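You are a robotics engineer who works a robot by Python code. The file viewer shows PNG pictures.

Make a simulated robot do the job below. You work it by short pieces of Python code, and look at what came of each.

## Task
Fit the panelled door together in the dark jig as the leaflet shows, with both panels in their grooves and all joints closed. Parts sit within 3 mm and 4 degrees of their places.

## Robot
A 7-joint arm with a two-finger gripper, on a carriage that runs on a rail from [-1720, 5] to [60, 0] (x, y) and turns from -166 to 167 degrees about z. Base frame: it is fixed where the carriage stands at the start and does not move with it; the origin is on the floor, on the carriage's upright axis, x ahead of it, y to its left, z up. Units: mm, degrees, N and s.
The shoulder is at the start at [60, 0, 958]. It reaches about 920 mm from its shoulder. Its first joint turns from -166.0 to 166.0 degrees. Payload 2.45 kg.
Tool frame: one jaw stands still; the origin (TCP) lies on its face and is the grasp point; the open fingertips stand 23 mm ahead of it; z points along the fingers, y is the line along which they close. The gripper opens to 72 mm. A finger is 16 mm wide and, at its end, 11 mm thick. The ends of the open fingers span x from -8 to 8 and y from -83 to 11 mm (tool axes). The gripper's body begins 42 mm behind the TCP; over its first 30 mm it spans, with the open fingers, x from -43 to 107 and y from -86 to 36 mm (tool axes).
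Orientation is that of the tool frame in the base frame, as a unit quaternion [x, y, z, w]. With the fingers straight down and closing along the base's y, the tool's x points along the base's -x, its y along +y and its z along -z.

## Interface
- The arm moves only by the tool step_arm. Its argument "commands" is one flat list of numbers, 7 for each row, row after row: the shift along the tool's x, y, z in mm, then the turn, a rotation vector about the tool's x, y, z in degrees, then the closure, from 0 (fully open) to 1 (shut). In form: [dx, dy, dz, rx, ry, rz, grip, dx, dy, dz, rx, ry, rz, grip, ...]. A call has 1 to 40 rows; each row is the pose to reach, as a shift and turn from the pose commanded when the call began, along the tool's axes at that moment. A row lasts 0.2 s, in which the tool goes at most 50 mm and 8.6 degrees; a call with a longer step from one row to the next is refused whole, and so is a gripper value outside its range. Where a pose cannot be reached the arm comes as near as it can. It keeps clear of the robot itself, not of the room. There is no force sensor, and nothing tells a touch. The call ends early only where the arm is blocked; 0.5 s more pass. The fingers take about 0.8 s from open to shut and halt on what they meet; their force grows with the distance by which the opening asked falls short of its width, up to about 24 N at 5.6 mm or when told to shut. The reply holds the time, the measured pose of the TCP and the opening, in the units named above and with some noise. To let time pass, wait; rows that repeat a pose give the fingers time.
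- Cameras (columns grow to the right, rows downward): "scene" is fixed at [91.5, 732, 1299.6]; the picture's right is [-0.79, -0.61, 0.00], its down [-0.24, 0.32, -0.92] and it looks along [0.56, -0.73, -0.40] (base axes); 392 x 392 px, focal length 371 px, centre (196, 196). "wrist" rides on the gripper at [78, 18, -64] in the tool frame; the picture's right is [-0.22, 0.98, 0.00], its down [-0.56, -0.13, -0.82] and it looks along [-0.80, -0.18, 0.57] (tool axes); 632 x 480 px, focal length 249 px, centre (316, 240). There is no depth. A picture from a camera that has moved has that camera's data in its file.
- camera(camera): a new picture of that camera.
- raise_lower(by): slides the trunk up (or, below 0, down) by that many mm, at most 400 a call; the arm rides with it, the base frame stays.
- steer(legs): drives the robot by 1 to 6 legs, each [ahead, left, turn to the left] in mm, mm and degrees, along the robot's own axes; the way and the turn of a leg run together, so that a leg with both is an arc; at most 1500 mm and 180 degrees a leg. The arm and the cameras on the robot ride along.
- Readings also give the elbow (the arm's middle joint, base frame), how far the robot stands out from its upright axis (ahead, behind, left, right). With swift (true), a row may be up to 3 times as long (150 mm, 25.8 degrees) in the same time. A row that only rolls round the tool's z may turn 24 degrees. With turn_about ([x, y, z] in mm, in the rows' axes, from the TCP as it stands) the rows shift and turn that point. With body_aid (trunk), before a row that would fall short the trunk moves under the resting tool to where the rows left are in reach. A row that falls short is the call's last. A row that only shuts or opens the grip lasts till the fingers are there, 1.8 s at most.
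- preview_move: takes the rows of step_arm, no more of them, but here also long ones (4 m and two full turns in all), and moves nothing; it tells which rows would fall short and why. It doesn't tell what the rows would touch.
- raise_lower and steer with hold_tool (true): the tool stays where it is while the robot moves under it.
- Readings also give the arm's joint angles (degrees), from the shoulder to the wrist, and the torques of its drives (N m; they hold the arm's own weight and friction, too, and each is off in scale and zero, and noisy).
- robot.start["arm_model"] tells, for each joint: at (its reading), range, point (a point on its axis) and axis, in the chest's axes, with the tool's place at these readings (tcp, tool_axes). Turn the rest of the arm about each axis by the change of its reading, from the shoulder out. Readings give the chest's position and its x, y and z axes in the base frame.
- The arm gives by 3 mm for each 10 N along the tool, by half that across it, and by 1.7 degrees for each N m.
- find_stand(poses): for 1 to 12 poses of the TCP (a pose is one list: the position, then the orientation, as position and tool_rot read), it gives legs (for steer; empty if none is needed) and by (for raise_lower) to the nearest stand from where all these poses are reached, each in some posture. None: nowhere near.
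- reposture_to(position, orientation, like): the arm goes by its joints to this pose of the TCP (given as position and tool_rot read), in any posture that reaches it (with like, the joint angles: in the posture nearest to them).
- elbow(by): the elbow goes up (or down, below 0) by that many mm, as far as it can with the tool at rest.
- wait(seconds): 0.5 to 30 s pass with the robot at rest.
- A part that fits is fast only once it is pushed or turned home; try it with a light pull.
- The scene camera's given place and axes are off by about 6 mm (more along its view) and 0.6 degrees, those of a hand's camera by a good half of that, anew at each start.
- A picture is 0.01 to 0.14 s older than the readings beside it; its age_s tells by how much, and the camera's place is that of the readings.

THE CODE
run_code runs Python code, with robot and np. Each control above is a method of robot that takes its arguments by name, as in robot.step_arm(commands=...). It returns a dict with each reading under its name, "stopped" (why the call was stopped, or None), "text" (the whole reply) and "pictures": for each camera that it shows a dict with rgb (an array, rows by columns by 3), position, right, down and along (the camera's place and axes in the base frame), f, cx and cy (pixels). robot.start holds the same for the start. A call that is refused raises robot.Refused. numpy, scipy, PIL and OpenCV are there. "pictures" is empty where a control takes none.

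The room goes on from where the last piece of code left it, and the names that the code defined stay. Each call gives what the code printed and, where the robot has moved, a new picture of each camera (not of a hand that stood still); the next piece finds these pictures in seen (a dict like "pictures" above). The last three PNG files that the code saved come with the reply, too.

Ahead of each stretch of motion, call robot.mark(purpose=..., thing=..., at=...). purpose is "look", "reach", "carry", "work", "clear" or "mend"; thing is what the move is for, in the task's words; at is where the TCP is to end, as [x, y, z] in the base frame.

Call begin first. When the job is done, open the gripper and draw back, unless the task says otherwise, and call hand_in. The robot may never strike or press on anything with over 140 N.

Request:
begin()

```text
The code runs in /workdir/runs/start0.
t: 0.0
position: [352.8, -288.2, 1086.5]
tool_rot: [0.0, 1.0, 0.0, 0.0]
width: 71.9
joint angles: [89.5, 12.3, 53.1, 103.7, -34.0, 81.8, -56.7]
joint torques: [-0.2, -16.49, 1.63, -9.68, -0.16, -0.06, -0.03]
elbow: [90.5, -109.9, 1349.5]
trunk travel left (down, up): [-441.0, 149.0]
robot x, y, heading: [-2.3, -3.5, 0.2]
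stands out: [416.0, 1930.0, 227.0, 374.0]
chest position: [-1.0, 0.4, 958.6]
chest axes: [[1.0, 0.0, 0.0], [0.0, 1.0, 0.0], [0.0, 0.0, 1.0]]
at 0 s; pictures: scene, wrist
```

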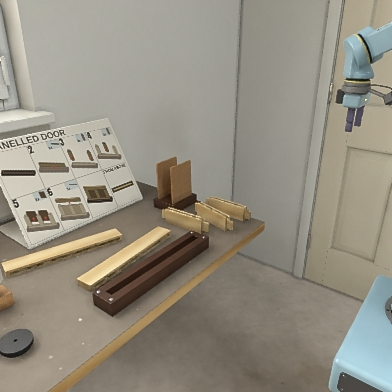

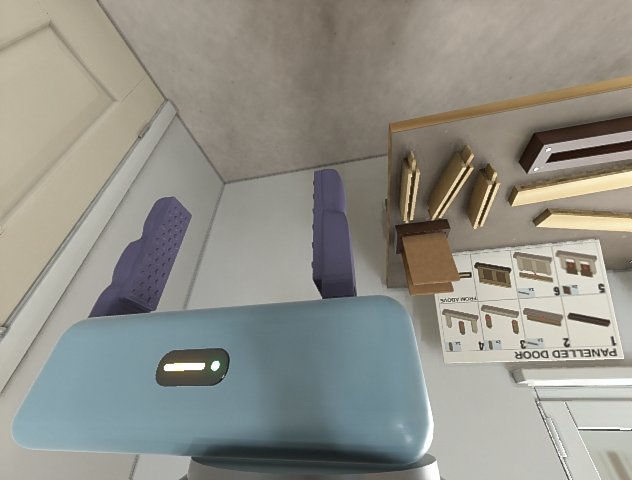

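```python
from PIL import Image
import cv2
print(robot.start.keys())
for k,v in robot.start.items():
    if k not in('pictures','text'): print(k,v)
P=robot.start['pictures']
for k,p in P.items():
    print(k,{a:b for a,b in p.items() if a!='rgb'})
def crop(p,box,s,name,rot=0):
    im=Image.fromarray(p['rgb'] if isinstance(p,dict) else p).crop(box)
    im=im.resize((int(im.width*s),int(im.height*s)),Image.BICUBIC)
    if rot: im=im.rotate(rot,expand=True)
    im.save(name)
crop(P['scene'],(0,110,150,260),7,'a.png')
crop(P['scene'],(0,140,280,330),4.5,'b.png')
crop(P['wrist'],(380,90,632,370),4,'c.png',180)
```

```text
dict_keys(['stopped', 'text', 't', 'position', 'tool_rot', 'width', 'joint angles', 'joint torques', 'elbow', 'trunk travel left (down, up)', 'robot x, y, heading', 'stands out', 'chest position', 'chest axes', 'pictures', 'arm_model'])
stopped None
t 0.0
position [352.8, -288.2, 1086.5]
tool_rot [0.0, 1.0, 0.0, 0.0]
width 71.9
joint angles [89.5, 12.3, 53.1, 103.7, -34.0, 81.8, -56.7]
joint torques [-0.2, -16.49, 1.63, -9.68, -0.16, -0.06, -0.03]
elbow [90.5, -109.9, 1349.5]
trunk travel left (down, up) [-441.0, 149.0]
robot x, y, heading [-2.3, -3.5, 0.2]
stands out [416.0, 1930.0, 227.0, 374.0]
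chest position [-1.0, 0.4, 958.6]
chest axes [[1.0, 0.0, 0.0], [0.0, 1.0, 0.0], [0.0, 0.0, 1.0]]
arm_model {'at': [89.55, 12.35, 53.09, 103.74, -33.95, 81.81, -56.7], 'range': [[-164.0, 164.0], [-84.0, 118.0], [-147.0, 147.0], [2.0, 147.0], [-164.0, 164.0], [-164.0, 164.0], [-172.0, 172.0]], 'point': [[60.0, 0.0, -168.4], [60.0, 0.0, 0.0], [60.2, -26.0, 118.9], [91.5, -109.0, 391.6], [179.8, -175.4, 389.7], [351.9, -288.5, 311.1], [351.9, -288.4, 241.1]], 'axis': [[0.0, 0.0, -1.0], [1.0, 0.0079, 0.0], [0.0017, -0.2138, 0.9769], [0.5943, 0.7858, 0.171], [0.7808, -0.5129, -0.3568], [0.7242, 0.475, -0.4999], [0.0004, 0.0001, -1.0]], 'slides': [False, False, False, False, False, False, False], 'tcp': [352.0, -288.4, 129.5], 'tool_axes': [[-1.0, 0.0007, -0.0004], [0.0007, 1.0, 0.0001], [0.0004, 0.0001, -1.0]]}
scene {'position': array([  91.5,  732. , 1299.6]), 'right': array([-0.7946, -0.6071,  0.    ]), 'down': array([-0.2411,  0.3156, -0.9177]), 'along': array([ 0.5572, -0.7292, -0.3972]), 'f': 370.9, 'cx': 196.0, 'cy': 196.0, 'age_s': 0.04}
wrist {'position': array([ 274.7, -270.4, 1151.9]), 'right': array([ 2.202e-01,  9.755e-01, -5.000e-04]), 'down': array([ 0.5614, -0.1263,  0.8179]), 'along': array([ 0.7977, -0.1803, -0.5755]), 'f': 249.0, 'cx': 316.0, 'cy': 240.0, 'age_s': 0.044}
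at 0 s; pictures: a.png, b.png, c.png
```

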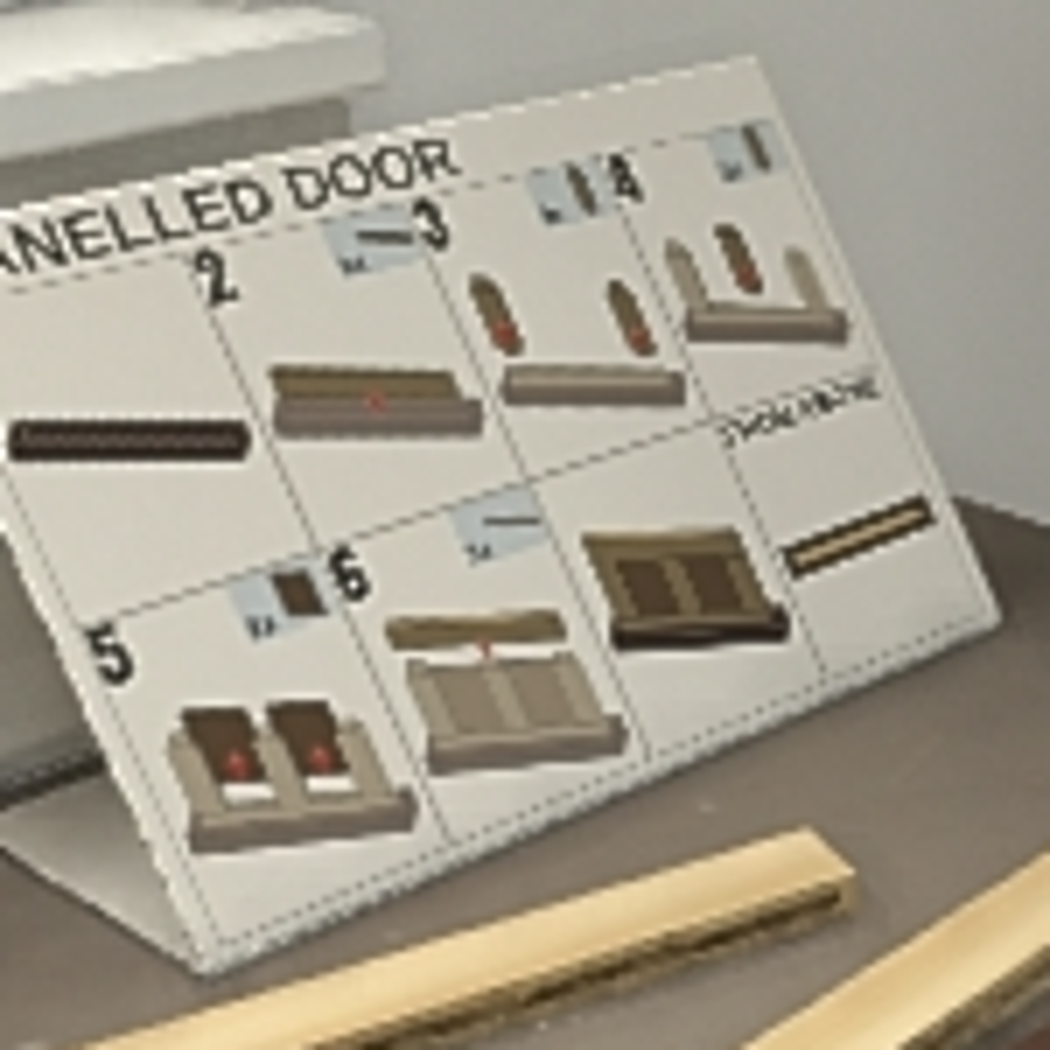

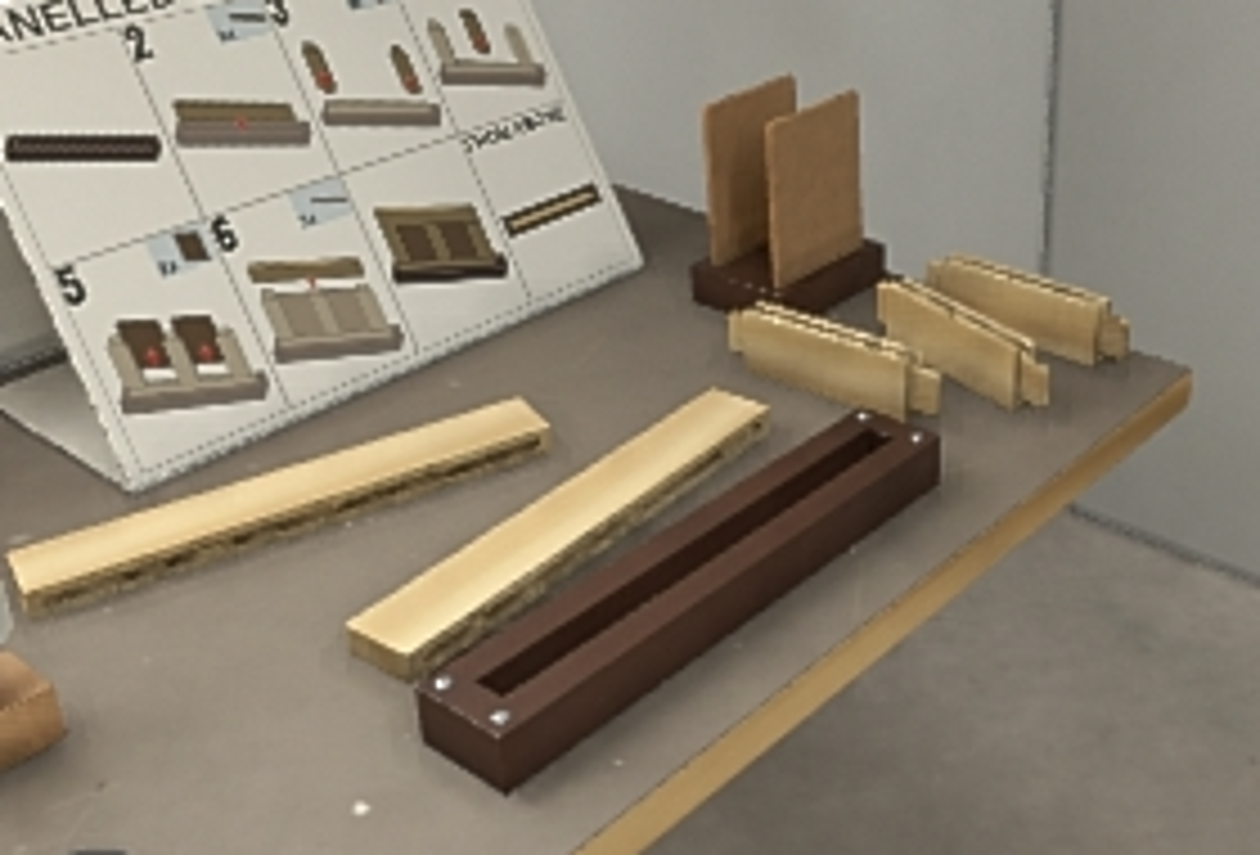

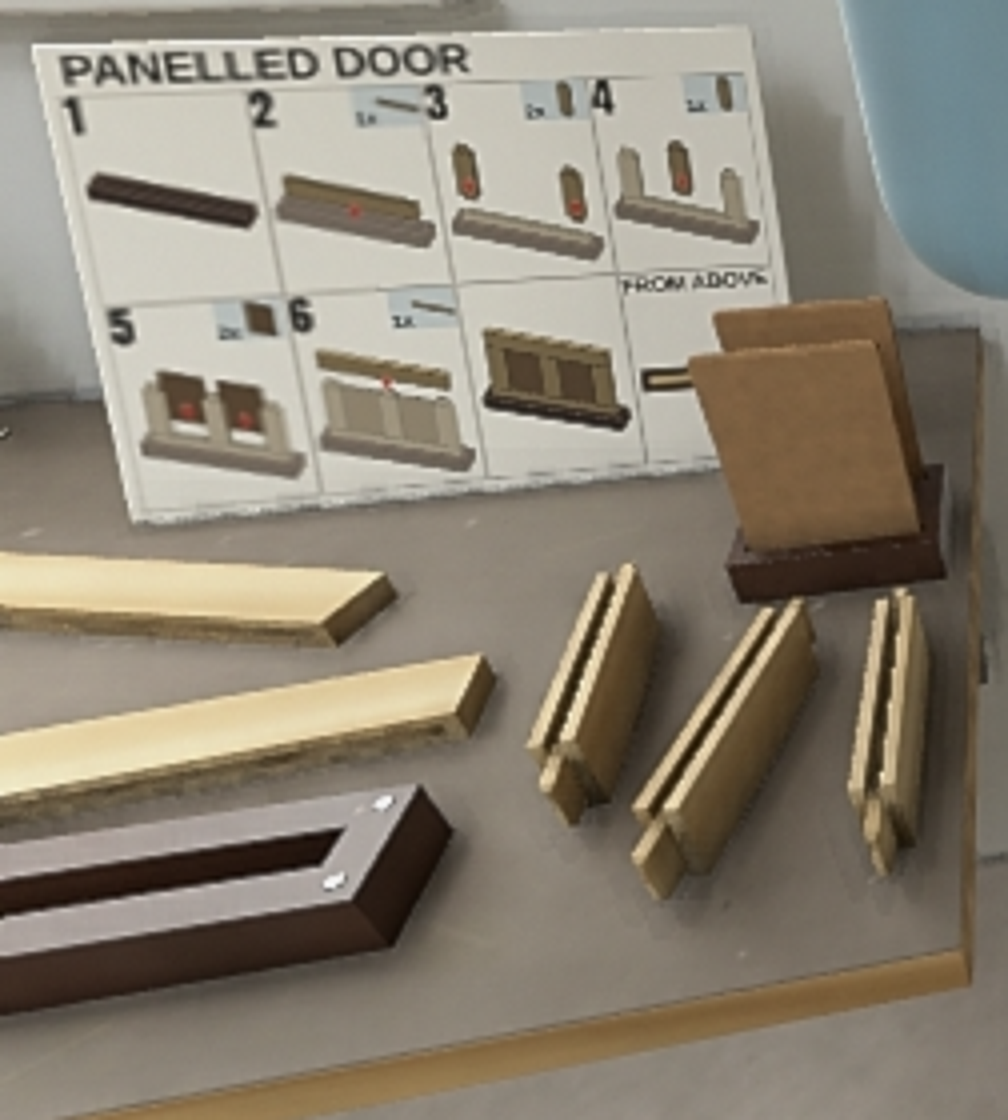

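```python
from scipy.spatial.transform import Rotation as Rot
from PIL import ImageDraw
def avgpic(cam,n=8):
    ps=[robot.camera(camera=cam)['pictures'][cam] for i in range(n)]
    p=dict(ps[0]); p['rgb']=np.clip(np.mean([q['rgb'].astype(float) for q in ps],0)+.5,0,255).astype(np.uint8)
    for k in('position','right','down','along'): p[k]=np.mean([q[k] for q in ps],0)
    return p
def ray(p,u,v):
    d=p['along']+p['right']*(u-p['cx'])/p['f']+p['down']*(v-p['cy'])/p['f']
    return d/np.linalg.norm(d)
def onz(p,u,v,z):
    d=ray(p,u,v); return p['position']+d*(z-p['position'][2])/d[2]
def proj(p,X):
    X=np.asarray(X,float)-p['position']
    z=X@p['along']
    return np.stack([p['cx']+p['f']*(X@p['right'])/z,p['cy']+p['f']*(X@p['down'])/z],-1)
def tri(obs):
    A=np.zeros((3,3));b=np.zeros(3)
    for p,u,v in obs:
        d=ray(p,u,v);M=np.eye(3)-np.outer(d,d);A+=M;b+=M@p['position']
    X=np.linalg.solve(A,b)
    return X,[np.round(proj(p,X)-(u,v),1) for p,u,v in obs]
def zoom(p,box,s,name,grid=10,segs=None,gain=1.0):
    # pixel coordinates: (0,0) = top-left corner of the picture
    im=Image.fromarray(np.clip(p['rgb'].astype(float)*gain,0,255).astype(np.uint8)).crop(box)
    im=im.resize((int(im.width*s),int(im.height*s)),Image.BICUBIC)
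    d=ImageDraw.Draw(im)
    if grid:
        for u in range((box[0]//grid+1)*grid,box[2],grid):
            d.line([((u-box[0])*s,0),((u-box[0])*s,8)],fill=(255,0,0)); d.text(((u-box[0])*s+2,8),str(u),fill=(255,0,0))
            for v in range((box[1]//grid+1)*grid,box[3],grid):
                x,y=(u-box[0])*s,(v-box[1])*s; d.ellipse([x-1,y-1,x+1,y+1],fill=(0,255,255))
        for v in range((box[1]//grid+1)*grid,box[3],grid):
            d.line([(0,(v-box[1])*s),(8,(v-box[1])*s)],fill=(255,0,0)); d.text((10,(v-box[1])*s-5),str(v),fill=(255,0,0))
    if segs is not None:
        for a,b,*c in segs:
            q=(proj(p,np.array([a,b]))-box[:2])*s
            d.line([tuple(q[0]),tuple(q[1])],fill=c[0] if c else (0,255,0))
    im.save(name)
S0=avgpic('scene',12); W0=avgpic('wrist',12)
zoom(S0,(140,145,270,255),9,'a.png')
zoom(W0,(380,110,560,290),6,'b.png')
zoom(S0,(0,215,220,325),6,'c.png')
print(robot.camera(camera='scene')['text'])
```

```text
taken
at 0 s; pictures: a.png, b.png, c.png
```

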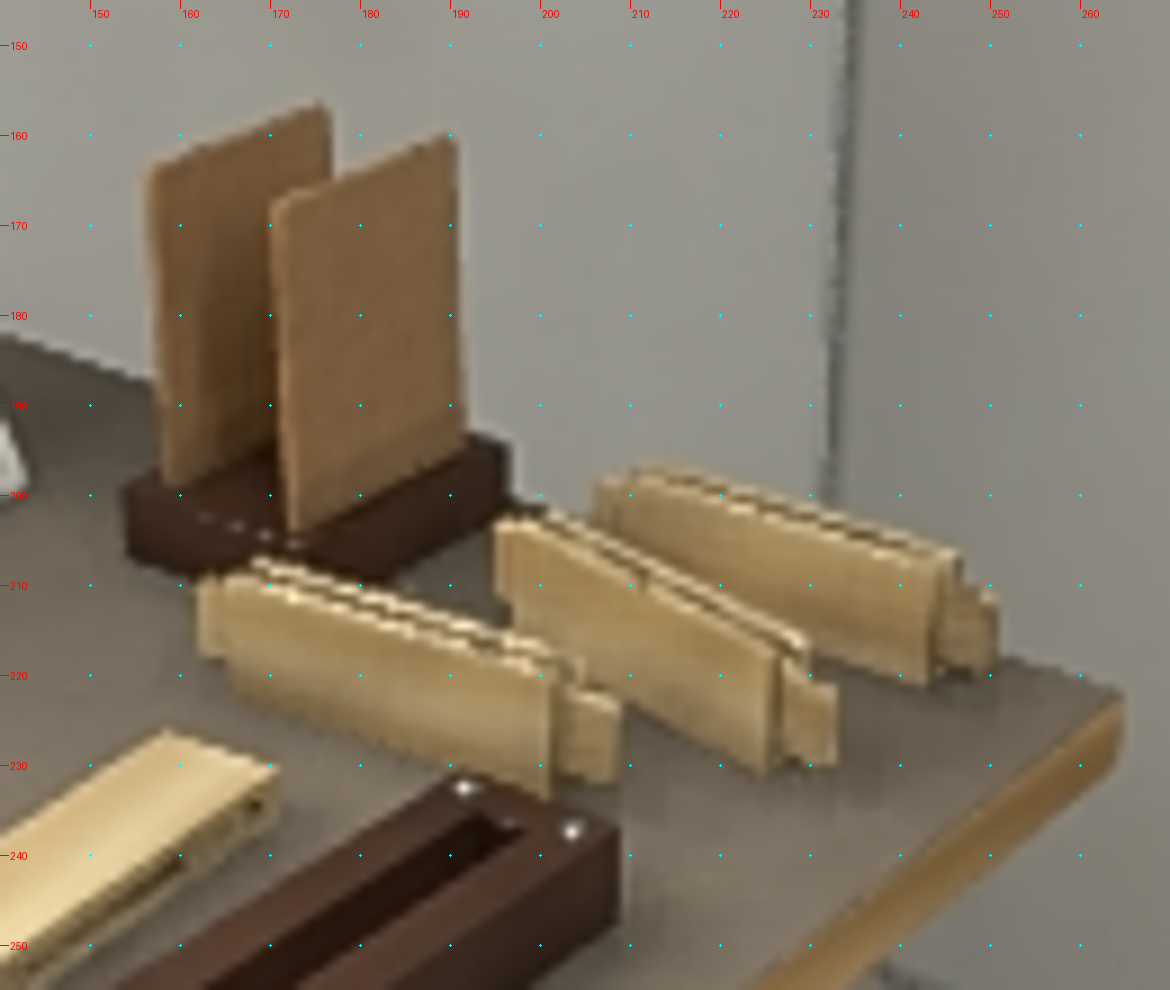

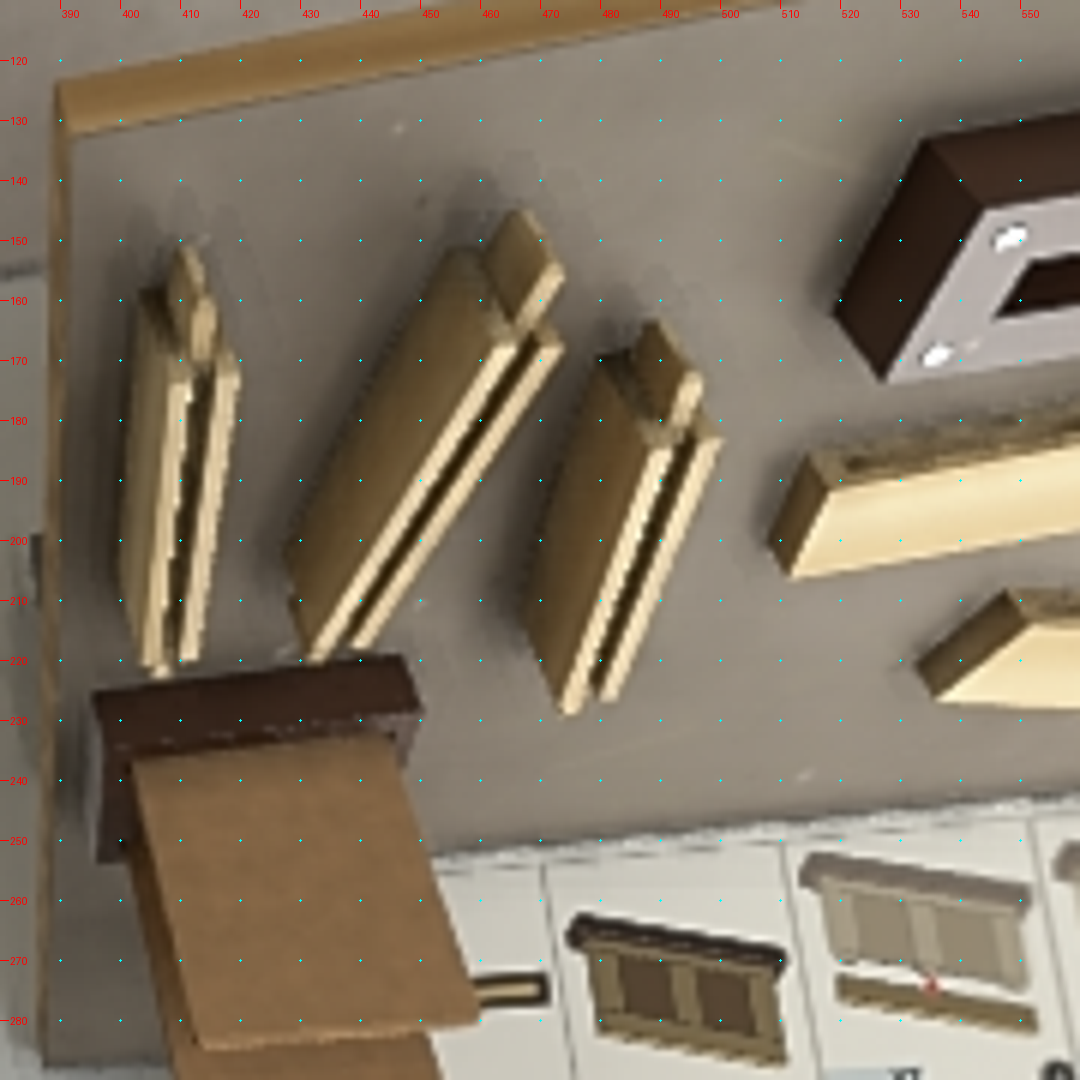

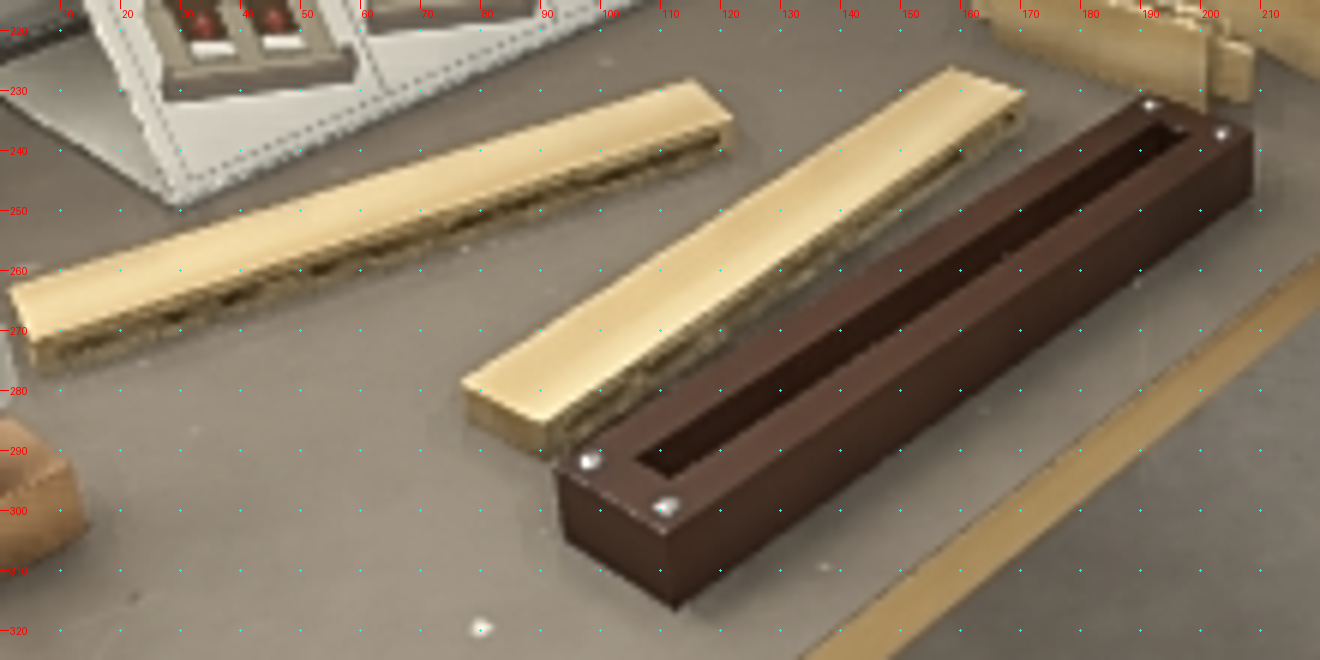

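```python
np.set_printoptions(precision=1,suppress=True,linewidth=150)
pts={'tablecorner':((264.5,222),(391.5,132.5)),
'screw near':((203.5,237.3),(548.3,149.6)),
'screw far':((191.5,232.5),(536,169.2)),
'jig top corner':((208.7,236.8),(544,145)),
'jig bot corner':((208.7,247.5),(534,133.5)),
'stileA corner near':((171,230.3),(518.5,191.5)),
'stileA corner far':((158.7,226),(511.5,206)),
'stileB near':((122,234.7),(551,214.5)),
'stileB far':((115.5,228.2),(536,226.5)),
'panel1 tl':((170.5,167),(459.7,280.3)),
'panel1 tr':((190,159.8),(413.5,284.5)),
'rail1 top':((201,219.5),(500,183)),
'rail2 top':((226,217.5),(474,167.5)),
'rail3 top':((244,207.5),(419.7,171.5)),
}
for k,(a,b) in pts.items():
    print(k,*tri([(S0,*a),(W0,*b)]))
zoom(W0,(490,60,632,260),6,'b.png')
```

```text
tablecorner [ 535. -200.  772.] [array([1.1, 1.1]), array([0.5, 3.1])]
screw near [594.6  38.  807. ] [array([0.6, 0.9]), array([0.1, 1.9])]
screw far [634.8  37.9 807.2] [array([0.7, 1.1]), array([0.1, 2.1])]
jig top corner [584.6  27.6 806.7] [array([0.8, 1.1]), array([0.1, 2.3])]
jig bot corner [584.3  27.8 774.6] [array([0.7, 0.9]), array([0. , 1.9])]
stileA corner near [703.9  43.4 793.1] [array([0.7, 1.2]), array([0.2, 1.9])]
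stileA corner far [747.5  46.7 793.6] [array([0.7, 1.3]), array([0.2, 2. ])]
stileB near [796.9 143.1 792.3] [array([0.5, 1. ]), array([0.2, 1.4])]
stileB far [837.2 130.7 793.5] [array([0.5, 1.2]), array([0.2, 1.5])]
panel1 tl [809.4 -80.6 923.7] [array([0.5, 1.5]), array([0.4, 2.3])]
panel1 tr [ 806.9 -174.1  924.2] [array([0.4, 1.2]), array([0.2, 1.9])]
rail1 top [644.5 -19.3 819.2] [array([0.9, 1.4]), array([0.3, 2.7])]
rail2 top [596.6 -74.2 819.1] [array([0.8, 1.1]), array([0.2, 2.4])]
rail3 top [ 587.2 -160.7  819.7] [array([1.1, 1.5]), array([0.4, 3.3])]
at 0 s; pictures: b.png
```

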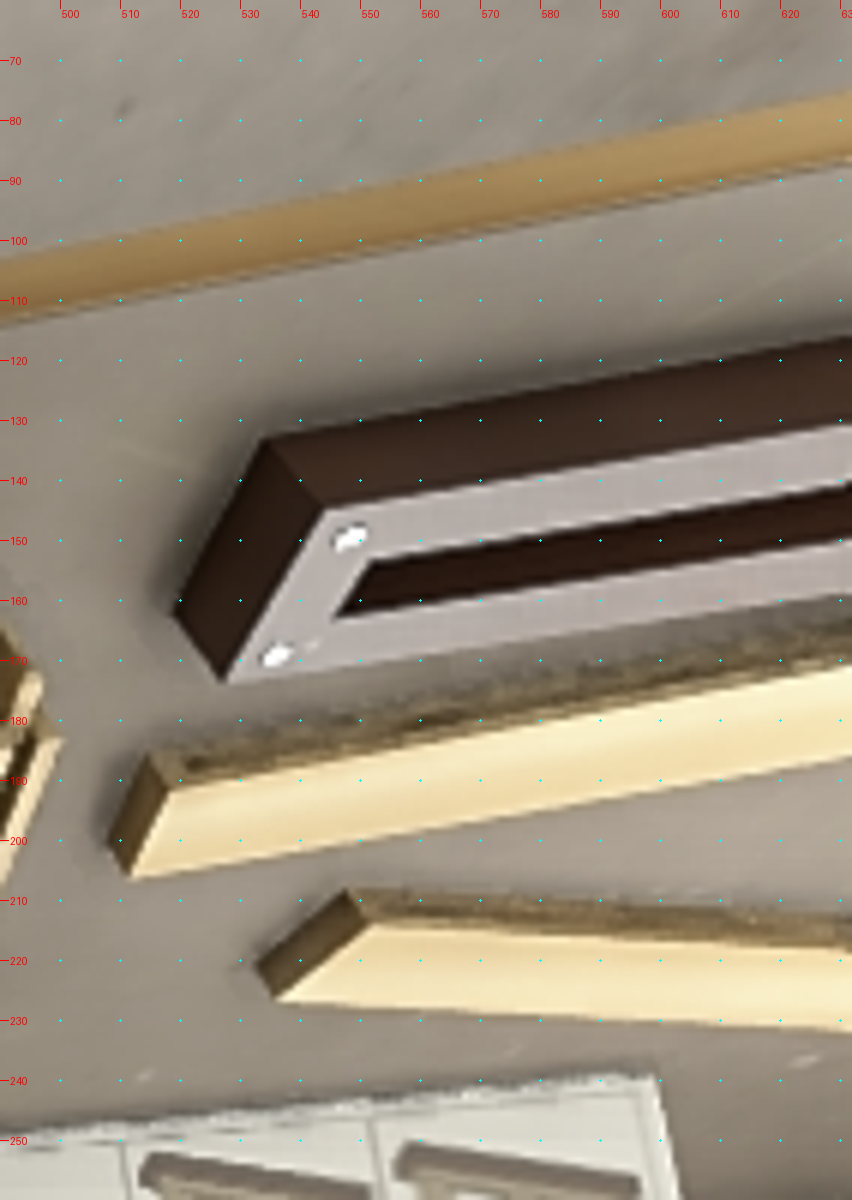

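```python
for k,(u,v,z) in {'screw1':(203.5,237.3,808),'screw2':(191.5,232.5,808),'screw3':(98.2,291.7,808),'screw4':(111,299.2,808),
 'slot a':(105.5,291.3,808),'slot b':(111.5,294.7,808),'slot c':(198.5,237,808),'slot d':(192.7,234.5,808),
 'jig e':(111.3,303.7,808),'jig f':(92.5,292.5,808),
 'A1':(171,230.3,795),'A2':(158.7,226,795),'A3':(76.7,278.7,795),'A4':(90,285.3,795),
 'B1':(122,234.7,795),'B2':(115.5,228.2,795),'B3':(1.5,263,795),'B4':(5.3,271.7,795),
 'r1a':(201,219.5,821),'r1b':(165.5,208.7,821),'r2a':(226,217.5,821),'r2b':(197.5,202.5,821),'r3a':(244,207.5,821),'r3b':(210,197.7,821),
 'p1a':(170.5,167,926),'p1b':(190,159.8,926),'p2a':(156.5,163.7,926),'p2b':(176,156.3,926),
 'leaf bl':(29.3,249.5,776),'leaf br':(143,199,776),'tab':(134,325,776),'tabc':(264.5,222,776)}.items():
    print(k,onz(S0,u,v,z))
def topview(p,z,x0,x1,y0,y1,s,name=None,grid=20,gain=1.0):
    # picture: up = +x, left = +y
    xs=x1-(np.arange(int((x1-x0)*s))+.5)/s; ys=y1-(np.arange(int((y1-y0)*s))+.5)/s
    X,Y=np.meshgrid(xs,ys,indexing='ij')
    q=proj(p,np.stack([X,Y,np.full_like(X,z)],-1))-.5
    im=cv2.remap(p['rgb'],q[...,0].astype(np.float32),q[...,1].astype(np.float32),cv2.INTER_CUBIC)
    im=np.clip(im.astype(float)*gain,0,255).astype(np.uint8)
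    I=Image.fromarray(im);d=ImageDraw.Draw(I)
    if grid:
        for y in range(int(np.ceil(y0/grid))*grid,int(y1),grid):
            d.text(((y1-y)*s+2,2),str(y),fill=(255,0,0))
            for x in range(int(np.ceil(x0/grid))*grid,int(x1),grid):
                a,b=(y1-y)*s,(x1-x)*s; d.ellipse([a-1,b-1,a+1,b+1],fill=(0,255,255))
        for x in range(int(np.ceil(x0/grid))*grid,int(x1),grid): d.text((2,(x1-x)*s-5),str(x),fill=(255,0,0))
    if name: I.save(name)
    return im
topview(S0,795,500,1100,-250,600,1.5,'a.png',50);
```

```text
screw1 [597.8  36.7 808. ]
screw2 [639.2  35.4 808. ]
screw3 [637.8 353.8 808. ]
screw4 [597.9 353.6 808. ]
slot a [626.7 343.7 808. ]
slot b [608.1 343.5 808. ]
slot c [609.3  43.5 808. ]
slot d [629.8  42.2 808. ]
jig e [586.8 362.4 808. ]
jig f [645.1 362.8 808. ]
A1 [707.5  42.1 795. ]
A2 [752.6  44.2 795. ]
A3 [727.9 343.3 795. ]
A4 [684.3 340.4 795. ]
B1 [798.4 143.3 795. ]
B2 [841.4 128.8 795. ]
B3 [925.4 414.9 795. ]
B4 [882.7 427.6 795. ]
r1a [649.8 -22.  821. ]
r1b [777.4 -14.4 821. ]
r2a [600.4 -75.6 821. ]
r2b [ 728.1 -108.9  821. ]
r3a [ 594.  -165.2  821. ]
r3b [ 718.8 -163.   821. ]
p1a [815.5 -85.5 926. ]
p1b [ 812.4 -179.   926. ]
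p2a [872.  -82.9 926. ]
p2b [ 873.6 -180.5  926. ]
leaf bl [961.1 325.8 776. ]
leaf br [957.  -96.1 776. ]
tab [534.5 353.4 776. ]
tabc [ 538.  -197.4  776. ]
at 0 s; pictures: a.png
```

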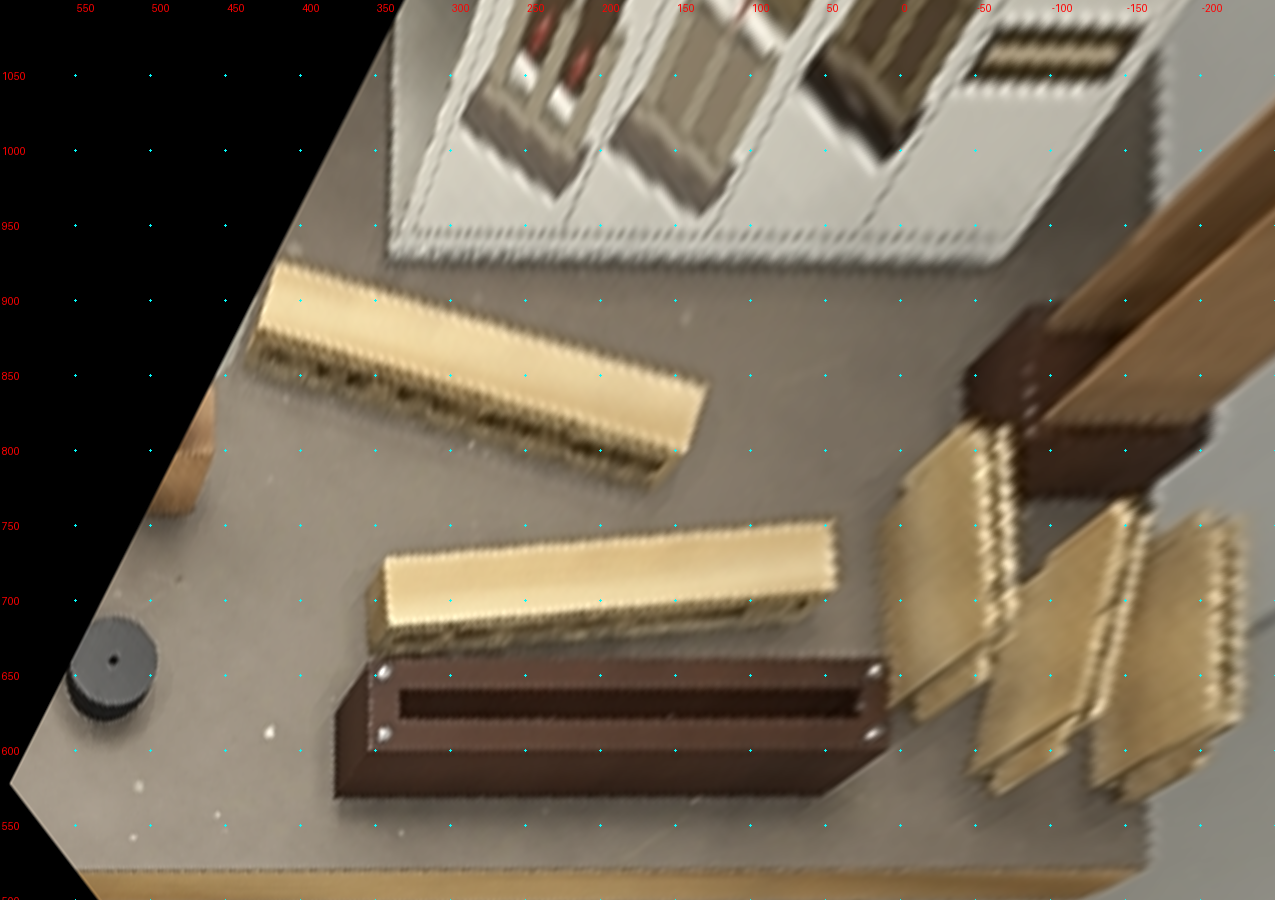

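```python
zoom(S0,(320,10,392,145),8,'a.png')
def frame(z,y):
    z=np.array(z,float);z/=np.linalg.norm(z);y=np.array(y,float);y-=z*(y@z);y/=np.linalg.norm(y)
    return Rot.from_matrix(np.stack([np.cross(y,z),y,z],1))
def pose7(p,R): return [float(a) for a in p]+[float(a) for a in R.as_quat()]
D=frame([0,0,-1],[-1,0,0])
for nm,p,R in [('A',(694,193,800),D),('B',(840,285,800),frame([0,0,-1],[-.96,.28,0])),('P1',(805,-130,920),D),('P2',(862,-130,920),D),('P2b',(862,-110,920),frame([0,-.5,-.87],[-1,0,0])),('H',(560,193,807),frame([1,0,0],[0,0,-1]))]:
    try:
        r=robot.find_stand(poses=[pose7(p,R)]); print(nm,r['text'])
    except robot.Refused as e: print(nm,'refused',e)
```

```text
A legs: [[57.4, -0.2, 0.0]]
by: 0.0
B legs: None
by: None
P1 legs: None
by: None
P2 legs: None
by: None
P2b legs: None
by: None
H legs: []
by: 0.0
at 0 s; pictures: scene, wrist, a.png
```

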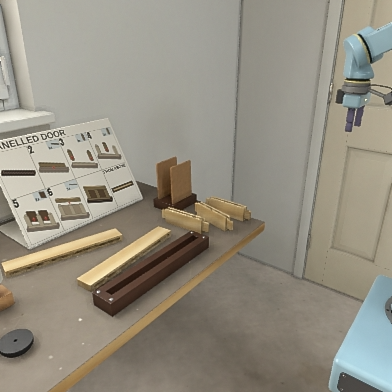

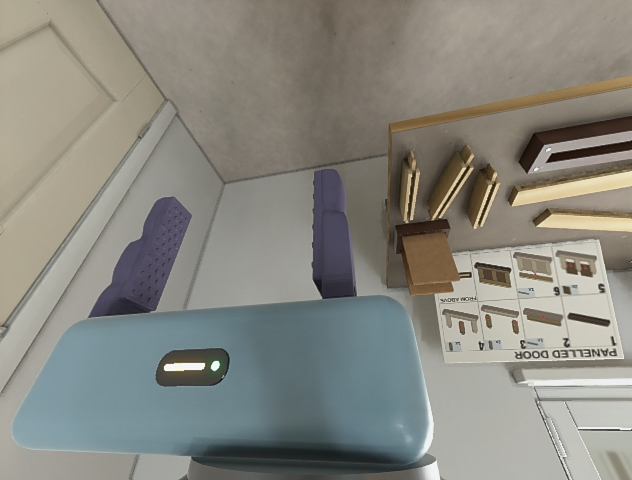

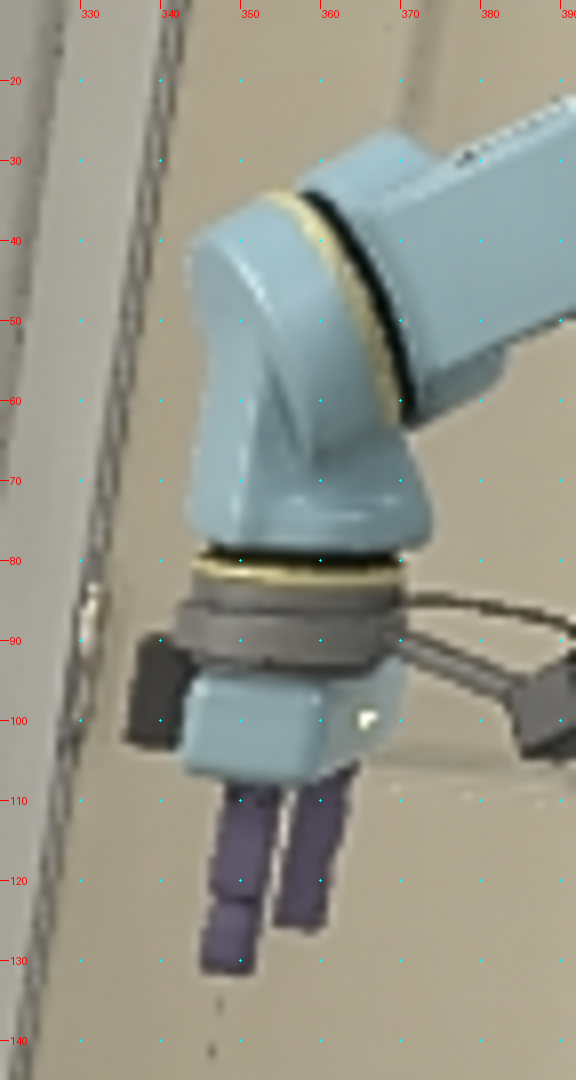

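```python
from scipy.optimize import least_squares
AM=robot.start['arm_model']
Q0=np.array(AM['at']);PT=np.array(AM['point']);AX=np.array(AM['axis']);AX/=np.linalg.norm(AX,axis=1)[:,None]
RNG=np.array(AM['range']);T0=np.array(AM['tcp']);R0=np.array(AM['tool_axes']).T
def rodr(a,t):
    K=np.array([[0,-a[2],a[1]],[a[2],0,-a[0]],[-a[1],a[0],0]]);return np.eye(3)+np.sin(t)*K+(1-np.cos(t))*K@K
def fk(q,full=False):
    R=np.eye(3);t=np.zeros(3);js=[]
    for i in range(7):
        js.append(R@PT[i]+t)
        Ri=rodr(AX[i],np.radians(q[i]-Q0[i]));ti=PT[i]-Ri@PT[i]
        t=R@ti+t;R=R@Ri
    if full: return R@T0+t,R@R0,np.array(js)
    return R@T0+t,R@R0
for e in [2,5,10,15,20,30,45,60,103,147]:
    q=Q0.copy();q[3]=e;_,_,js=fk(q,True);print(e,np.linalg.norm(js[5]-js[1]))
def ik(p,R,chest,q0,w=0.02,yaw=0):
    Rz=Rot.from_euler('z',yaw,degrees=True).as_matrix()
    pl=Rz.T@(np.array(p)-chest);Rl=Rz.T@R.as_matrix()
    def f(q):
        a,B=fk(q);return np.r_[a-pl,Rot.from_matrix(B@Rl.T).as_rotvec()*300,w*(q-q0)]
    s=least_squares(f,np.clip(q0,RNG[:,0]+.01,RNG[:,1]-.01),bounds=(RNG[:,0],RNG[:,1]))
    return s.x,np.linalg.norm(s.fun[:6])
rs=np.random.RandomState(0)
def iks(p,R,chest,n=12,yaw=0):
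    out=[ik(p,R,chest,Q0 if i==0 else rs.uniform(RNG[:,0]*.7,RNG[:,1]*.7),0.002,yaw) for i in range(n)]
    return sorted(out,key=lambda a:a[1])
for nm,p,R in [('A',(694,193,800),D),('P1',(805,-130,920),D),('P2',(862,-130,920),D)]:
    for cz in (958,1100):
        o=iks(p,R,np.array([60,0,cz]),6);print(nm,cz,o[0])
for x in (740,760,780,800):
    print(x,robot.find_stand(poses=[pose7((x,-130,920),D)])['text'])
```

```text
2 731.2352356391073
5 732.6620905263903
10 733.9378075278194
15 733.833609770238
20 732.3497029273549
30 725.2572004432825
45 704.4321249811463
60 671.7295659383583
103 518.321541712588
147 291.4854523890449
A 958 (array([-27.8,  53.2, -16. ,  81.3,   2.4,  55.9, -98.6]), np.float64(7.62176890164555e-05))
A 1100 (array([  2.7,  74. ,  39.3,  78.2, -70.1,  55.8, -50.8]), np.float64(9.03825523513707e-05))
P1 958 (array([  10.2,   60.4,   -1.8,   40.5,  -26.9,   94.7, -129.9]), np.float64(0.00017574312462670212))
P1 1100 (array([ 23.9,  72.5,  38. ,  48.8, 164. , -81. , 119.1]), np.float64(0.00021456069742201915))
P2 958 (array([   5.6,   75.8,  -52.4,   12.1,  -90.9, -115.1,  113. ]), np.float64(28.085570522974617))
P2 1100 (array([   8.6,   84.7,  -14.2,   12.1,  -15.8,   98.5, -131.7]), np.float64(16.5165578273729))
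740 legs: [[57.4, -0.2, 0.0]]
by: 100.0
760 legs: [[57.4, -0.2, 0.0]]
by: 100.0
780 legs: [[57.4, -0.2, 0.0]]
by: 100.0
800 legs: [[57.4, -0.2, 0.0]]
by: 100.0
at 0 s; pictures: scene, wrist
```

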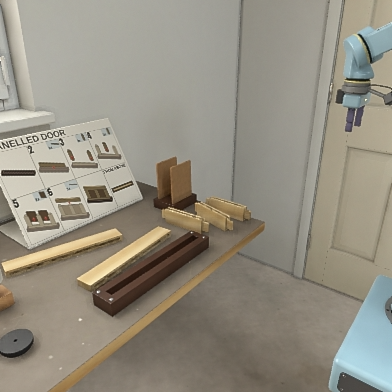

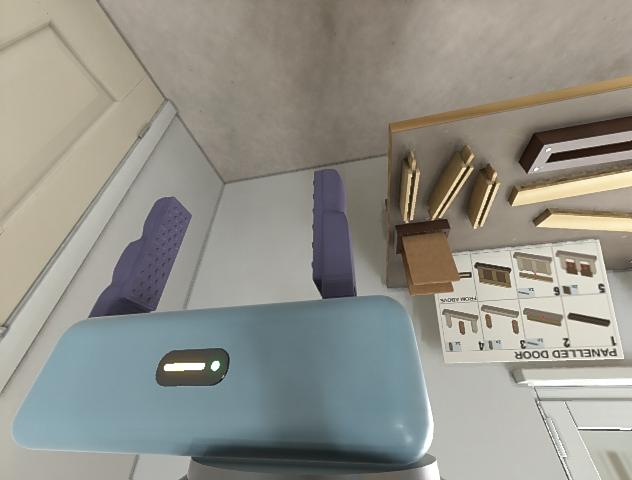

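```python
np.set_printoptions(precision=2,suppress=True,linewidth=150)
for i in range(5):
    r=robot.camera(camera='wrist');p=r['pictures']['wrist'];print([k for k in r if k not in('pictures',)],p['position'],p['along']*1000,p['right']*1000)
zoom(W0,(385,215,475,305),11,'a.png',gain=1.3)
zoom(W0,(395,135,510,200),10,'b.png',gain=1.5)
zoom(W0,(80,160,380,330),4,'c.png',gain=1.3)
```

```text
['stopped', 'text', 'taken'] [ 274.7 -270.4 1151.9] [ 797.7 -180.3 -575.5] [220.2 975.5  -0.5]
['stopped', 'text', 'taken'] [ 274.7 -270.4 1151.9] [ 797.7 -180.3 -575.5] [220.2 975.5  -0.5]
['stopped', 'text', 'taken'] [ 274.7 -270.4 1151.9] [ 797.7 -180.3 -575.5] [220.2 975.5  -0.5]
['stopped', 'text', 'taken'] [ 274.7 -270.4 1151.9] [ 797.7 -180.3 -575.5] [220.2 975.5  -0.5]
['stopped', 'text', 'taken'] [ 274.7 -270.4 1151.9] [ 797.7 -180.3 -575.5] [220.2 975.5  -0.5]
at 0 s; pictures: a.png, b.png, c.png
```

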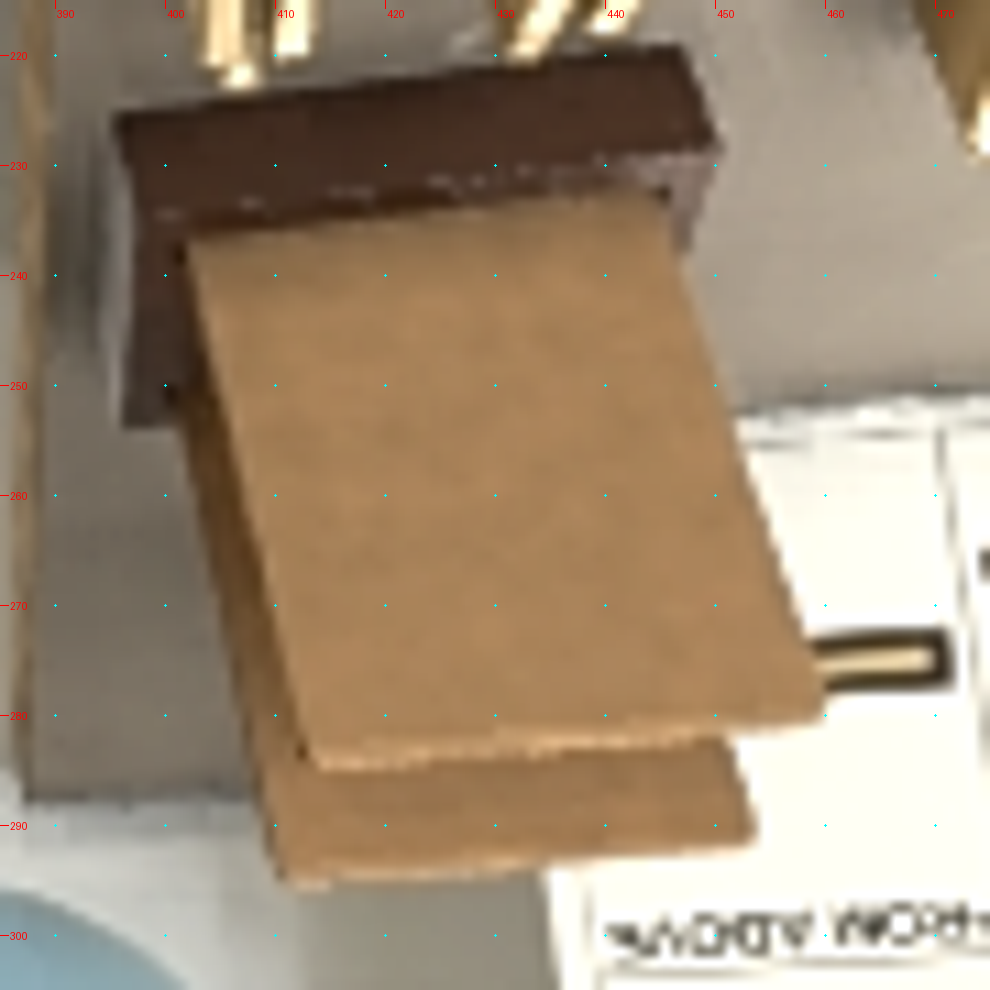

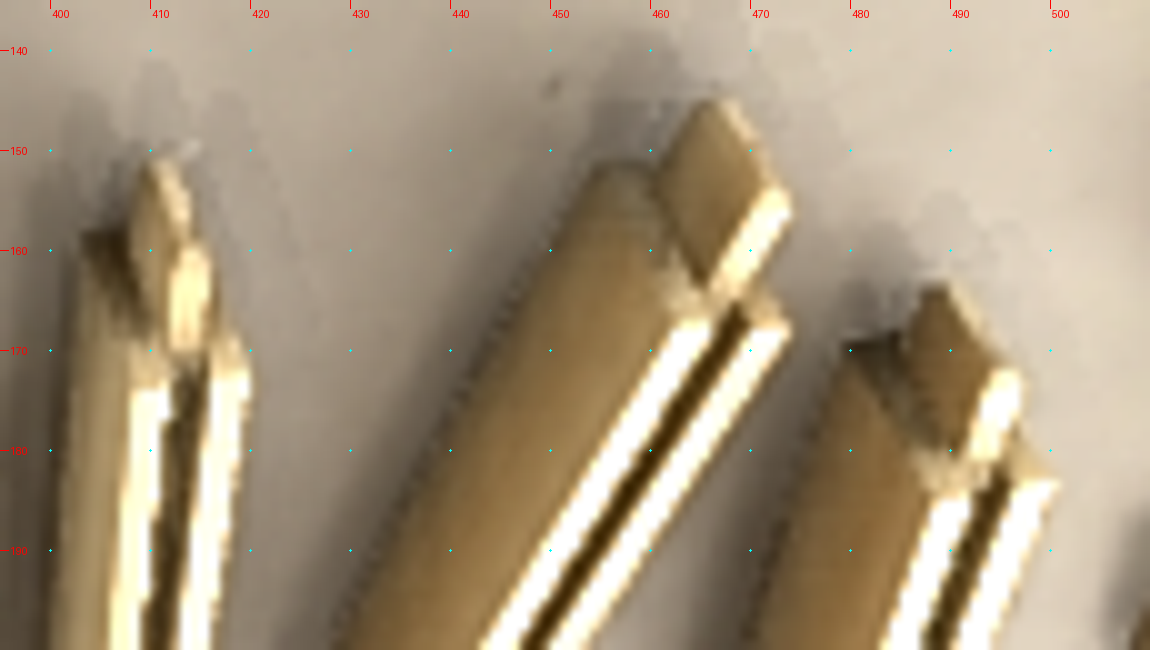

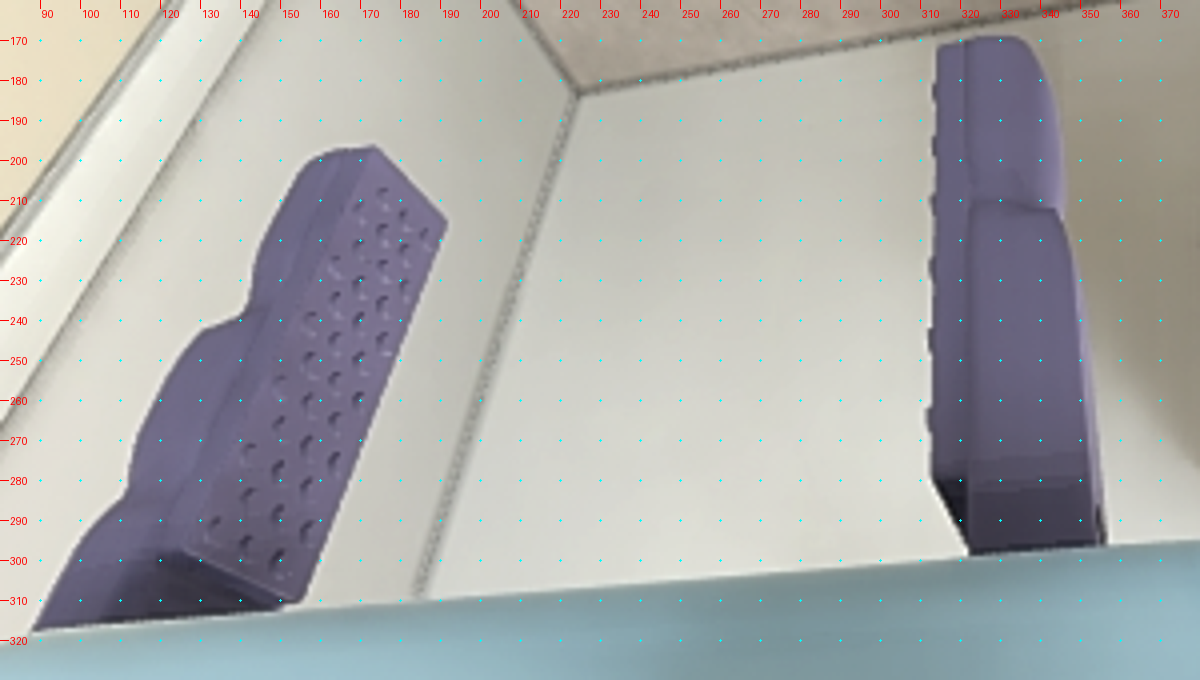

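```python
from scipy.spatial.transform import Slerp
from scipy.ndimage import gaussian_filter1d
LOG=[]
class St: pass
C=St(); C.p=np.array([352.4,-288.4,1087.5]); C.R=Rot.from_quat([0,1,0,0]); C.g=0.0; C.last=robot.start
def show(r):
    Rm=Rot.from_quat(r['tool_rot'])
    print('t',r['t'],'pos',r['position'],'err',np.array(r['position'])-C.p,'rerr',np.degrees((Rm*C.R.inv()).as_rotvec()),'w',r['width'],'stopped',r['stopped'])
    print(' q',r['joint angles'],'tau',r['joint torques'],'chest',r['chest position'],'elbow',r['elbow'])
def G(w): return float(np.clip(1-w/72.,0,1))
def plan(wps,v=40,w=7.0,blend=1.0,ease=1.5):
    # wps: (p,R,grip[,speed]); returns rows in the base frame
    ps=[C.p];Rs=[C.R];gs=[C.g];T=[0.]
    for wp in wps:
        p,R,g=wp[:3];vv=wp[3] if len(wp)>3 else v
        p=ps[-1] if p is None else np.array(p,float);R=Rs[-1] if R is None else R;g=gs[-1] if g is None else g
        T.append(T[-1]+max(np.linalg.norm(p-ps[-1])/vv,np.degrees((R*Rs[-1].inv()).magnitude())/w,0.3))
        ps.append(p);Rs.append(R);gs.append(g)
    T=np.array(T);pad=ease
    n=int(np.ceil(T[-1]+pad));k=20
    tt=np.linspace(-pad/2,T[-1]+pad/2,n*k+1);tc=np.clip(tt,0,T[-1])
    P=np.stack([np.interp(tc,T,np.array(ps)[:,i]) for i in range(3)],1);g=np.interp(tc,T,gs)
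    Qs=Slerp(T,Rot.concatenate(Rs))(tc).as_quat()
    for i in range(1,len(Qs)):
        if Qs[i]@Qs[i-1]<0: Qs[i]*=-1
    m=max(1,int(pad/(tt[1]-tt[0]))//2*2-1)
    from scipy.ndimage import uniform_filter1d as uf
    P=uf(P,m,axis=0,mode='nearest');Qs=uf(Qs,m,axis=0,mode='nearest');g=uf(g,m,mode='nearest')
    rows=[(P[i],Rot.from_quat(Qs[i]),float(np.clip(g[i],0,1))) for i in range(k,n*k+1,k)]
    rows[-1]=(ps[-1],Rs[-1],gs[-1])
    return rows
def flat(rows):
    out=[]
    for p,R,g in rows:
        out+=[float(a) for a in C.R.inv().apply(p-C.p)]+[float(a) for a in np.degrees((C.R.inv()*R).as_rotvec())]+[float(g)]
    return out
def prev(rows):
    r=robot.preview_move(commands=flat(rows[:40]));print(len(rows),r['text']);return r
def run(rows,**kw):
    while rows:
        part,rows=rows[:40],rows[40:]
        r=robot.step_arm(commands=flat(part),**kw)
        C.p,C.R,C.g=part[-1];C.p=np.array(C.p,float);C.last=r
        LOG.append((C.p.copy(),C.R,C.g,r))
        show(r)
        if r['stopped']: print(r['text']);break
    return r
def go(wps,**kw): return run(plan(wps,**kw))
robot.mark(purpose='reach',thing='first stile',at=[412,-288,1087])
r=robot.steer(legs=[[62,0,0]]);print(r['text'])
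print(r['pictures'].keys())
for k,p in r['pictures'].items(): print(k,{a:b for a,b in p.items() if a!='rgb'})
```

```text
t: 1.1
position: [410.3, -287.0, 1087.5]
tool_rot: [-0.001, 1.0, 0.0, 0.0]
width: 71.9
joint angles: [89.5, 12.4, 53.1, 103.7, -34.0, 81.8, -56.7]
joint torques: [-0.5, -16.35, 1.59, -9.73, -0.25, -0.06, 0.01]
elbow: [149.8, -110.9, 1350.6]
trunk travel left (down, up): [-441.0, 149.0]
robot x, y, heading: [58.0, -1.0, 0.1]
stands out: [417.0, 1988.0, 227.0, 374.0]
chest position: [57.4, 0.2, 958.8]
chest axes: [[1.0, 0.0017, -0.0003], [-0.0017, 1.0, 0.0], [0.0003, 0.0, 1.0]]
dict_keys([])
at 1 s; pictures: scene, wrist
```

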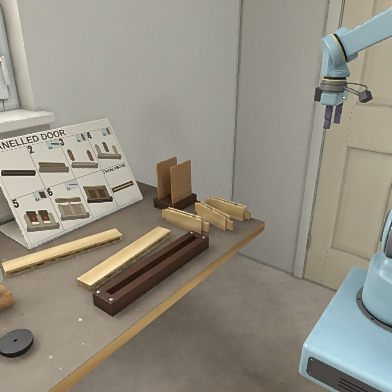

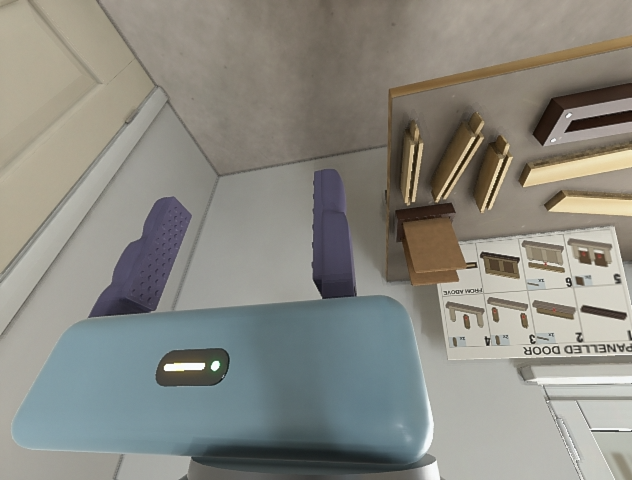

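```python
W1=avgpic('wrist',6);print({a:b for a,b in W1.items() if a!='rgb'})
def camtool(p,P,R):
    return R.inv().apply(p['position']-P),R.inv().apply(np.stack([p['right'],p['down'],p['along']]))
print(camtool(W0,np.array([352.8,-288.2,1086.5]),C.R))
print(camtool(W1,np.array(r['position']),Rot.from_quat(r['tool_rot'])))
C.p=np.array([410.3,-287.6,1087.5])
uB=np.array([.283,.959,0]);nB=np.array([.959,-.283,0])
def tilt(u,t): return np.array([0,0,-1.])*np.cos(np.radians(t))+np.array(u)*np.sin(np.radians(t))
RB=frame(tilt(uB,20),-nB)
pB=np.array([796.5,143,801])+100*uB
print(pB)
rows=plan([(pB+[0,0,60],RB,0.1),(pB,RB,.1)])
prev(rows)
for x in (830,845,860):
    prev([(np.array([x,-110,920.]),frame(tilt([0,-1,0],30),[-1,0,0]),0)])
```

```text
{'position': array([ 332.3, -269.9, 1152.2]), 'right': array([0.22, 0.98, 0.  ]), 'down': array([ 0.56, -0.13,  0.82]), 'along': array([ 0.8 , -0.18, -0.57]), 'f': 249.0, 'cx': 316.0, 'cy': 240.0, 'age_s': 0.034}
(array([ 78.1,  17.8, -65.4]), array([[-0.22,  0.98,  0.  ],
       [-0.56, -0.13, -0.82],
       [-0.8 , -0.18,  0.58]]))
(array([ 77.97,  17.26, -64.7 ]), array([[-0.22,  0.98, -0.  ],
       [-0.56, -0.13, -0.82],
       [-0.8 , -0.18,  0.57]]))
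[824.8 238.9 801. ]
21 every row is in reach
1 every row is in reach
1 every row is in reach
1 would fall short: row 1 (row 1: the arm is stretched; short by 24.0 mm and 4.0 degrees; no clear posture reaches the last pose from here; it does with the tool turned by [0.0, -26.0, 15.0] degrees about the base axes; with body_aid the robot looks for a place from which the rows are in reach)
at 1 s; pictures: scene, wrist
```

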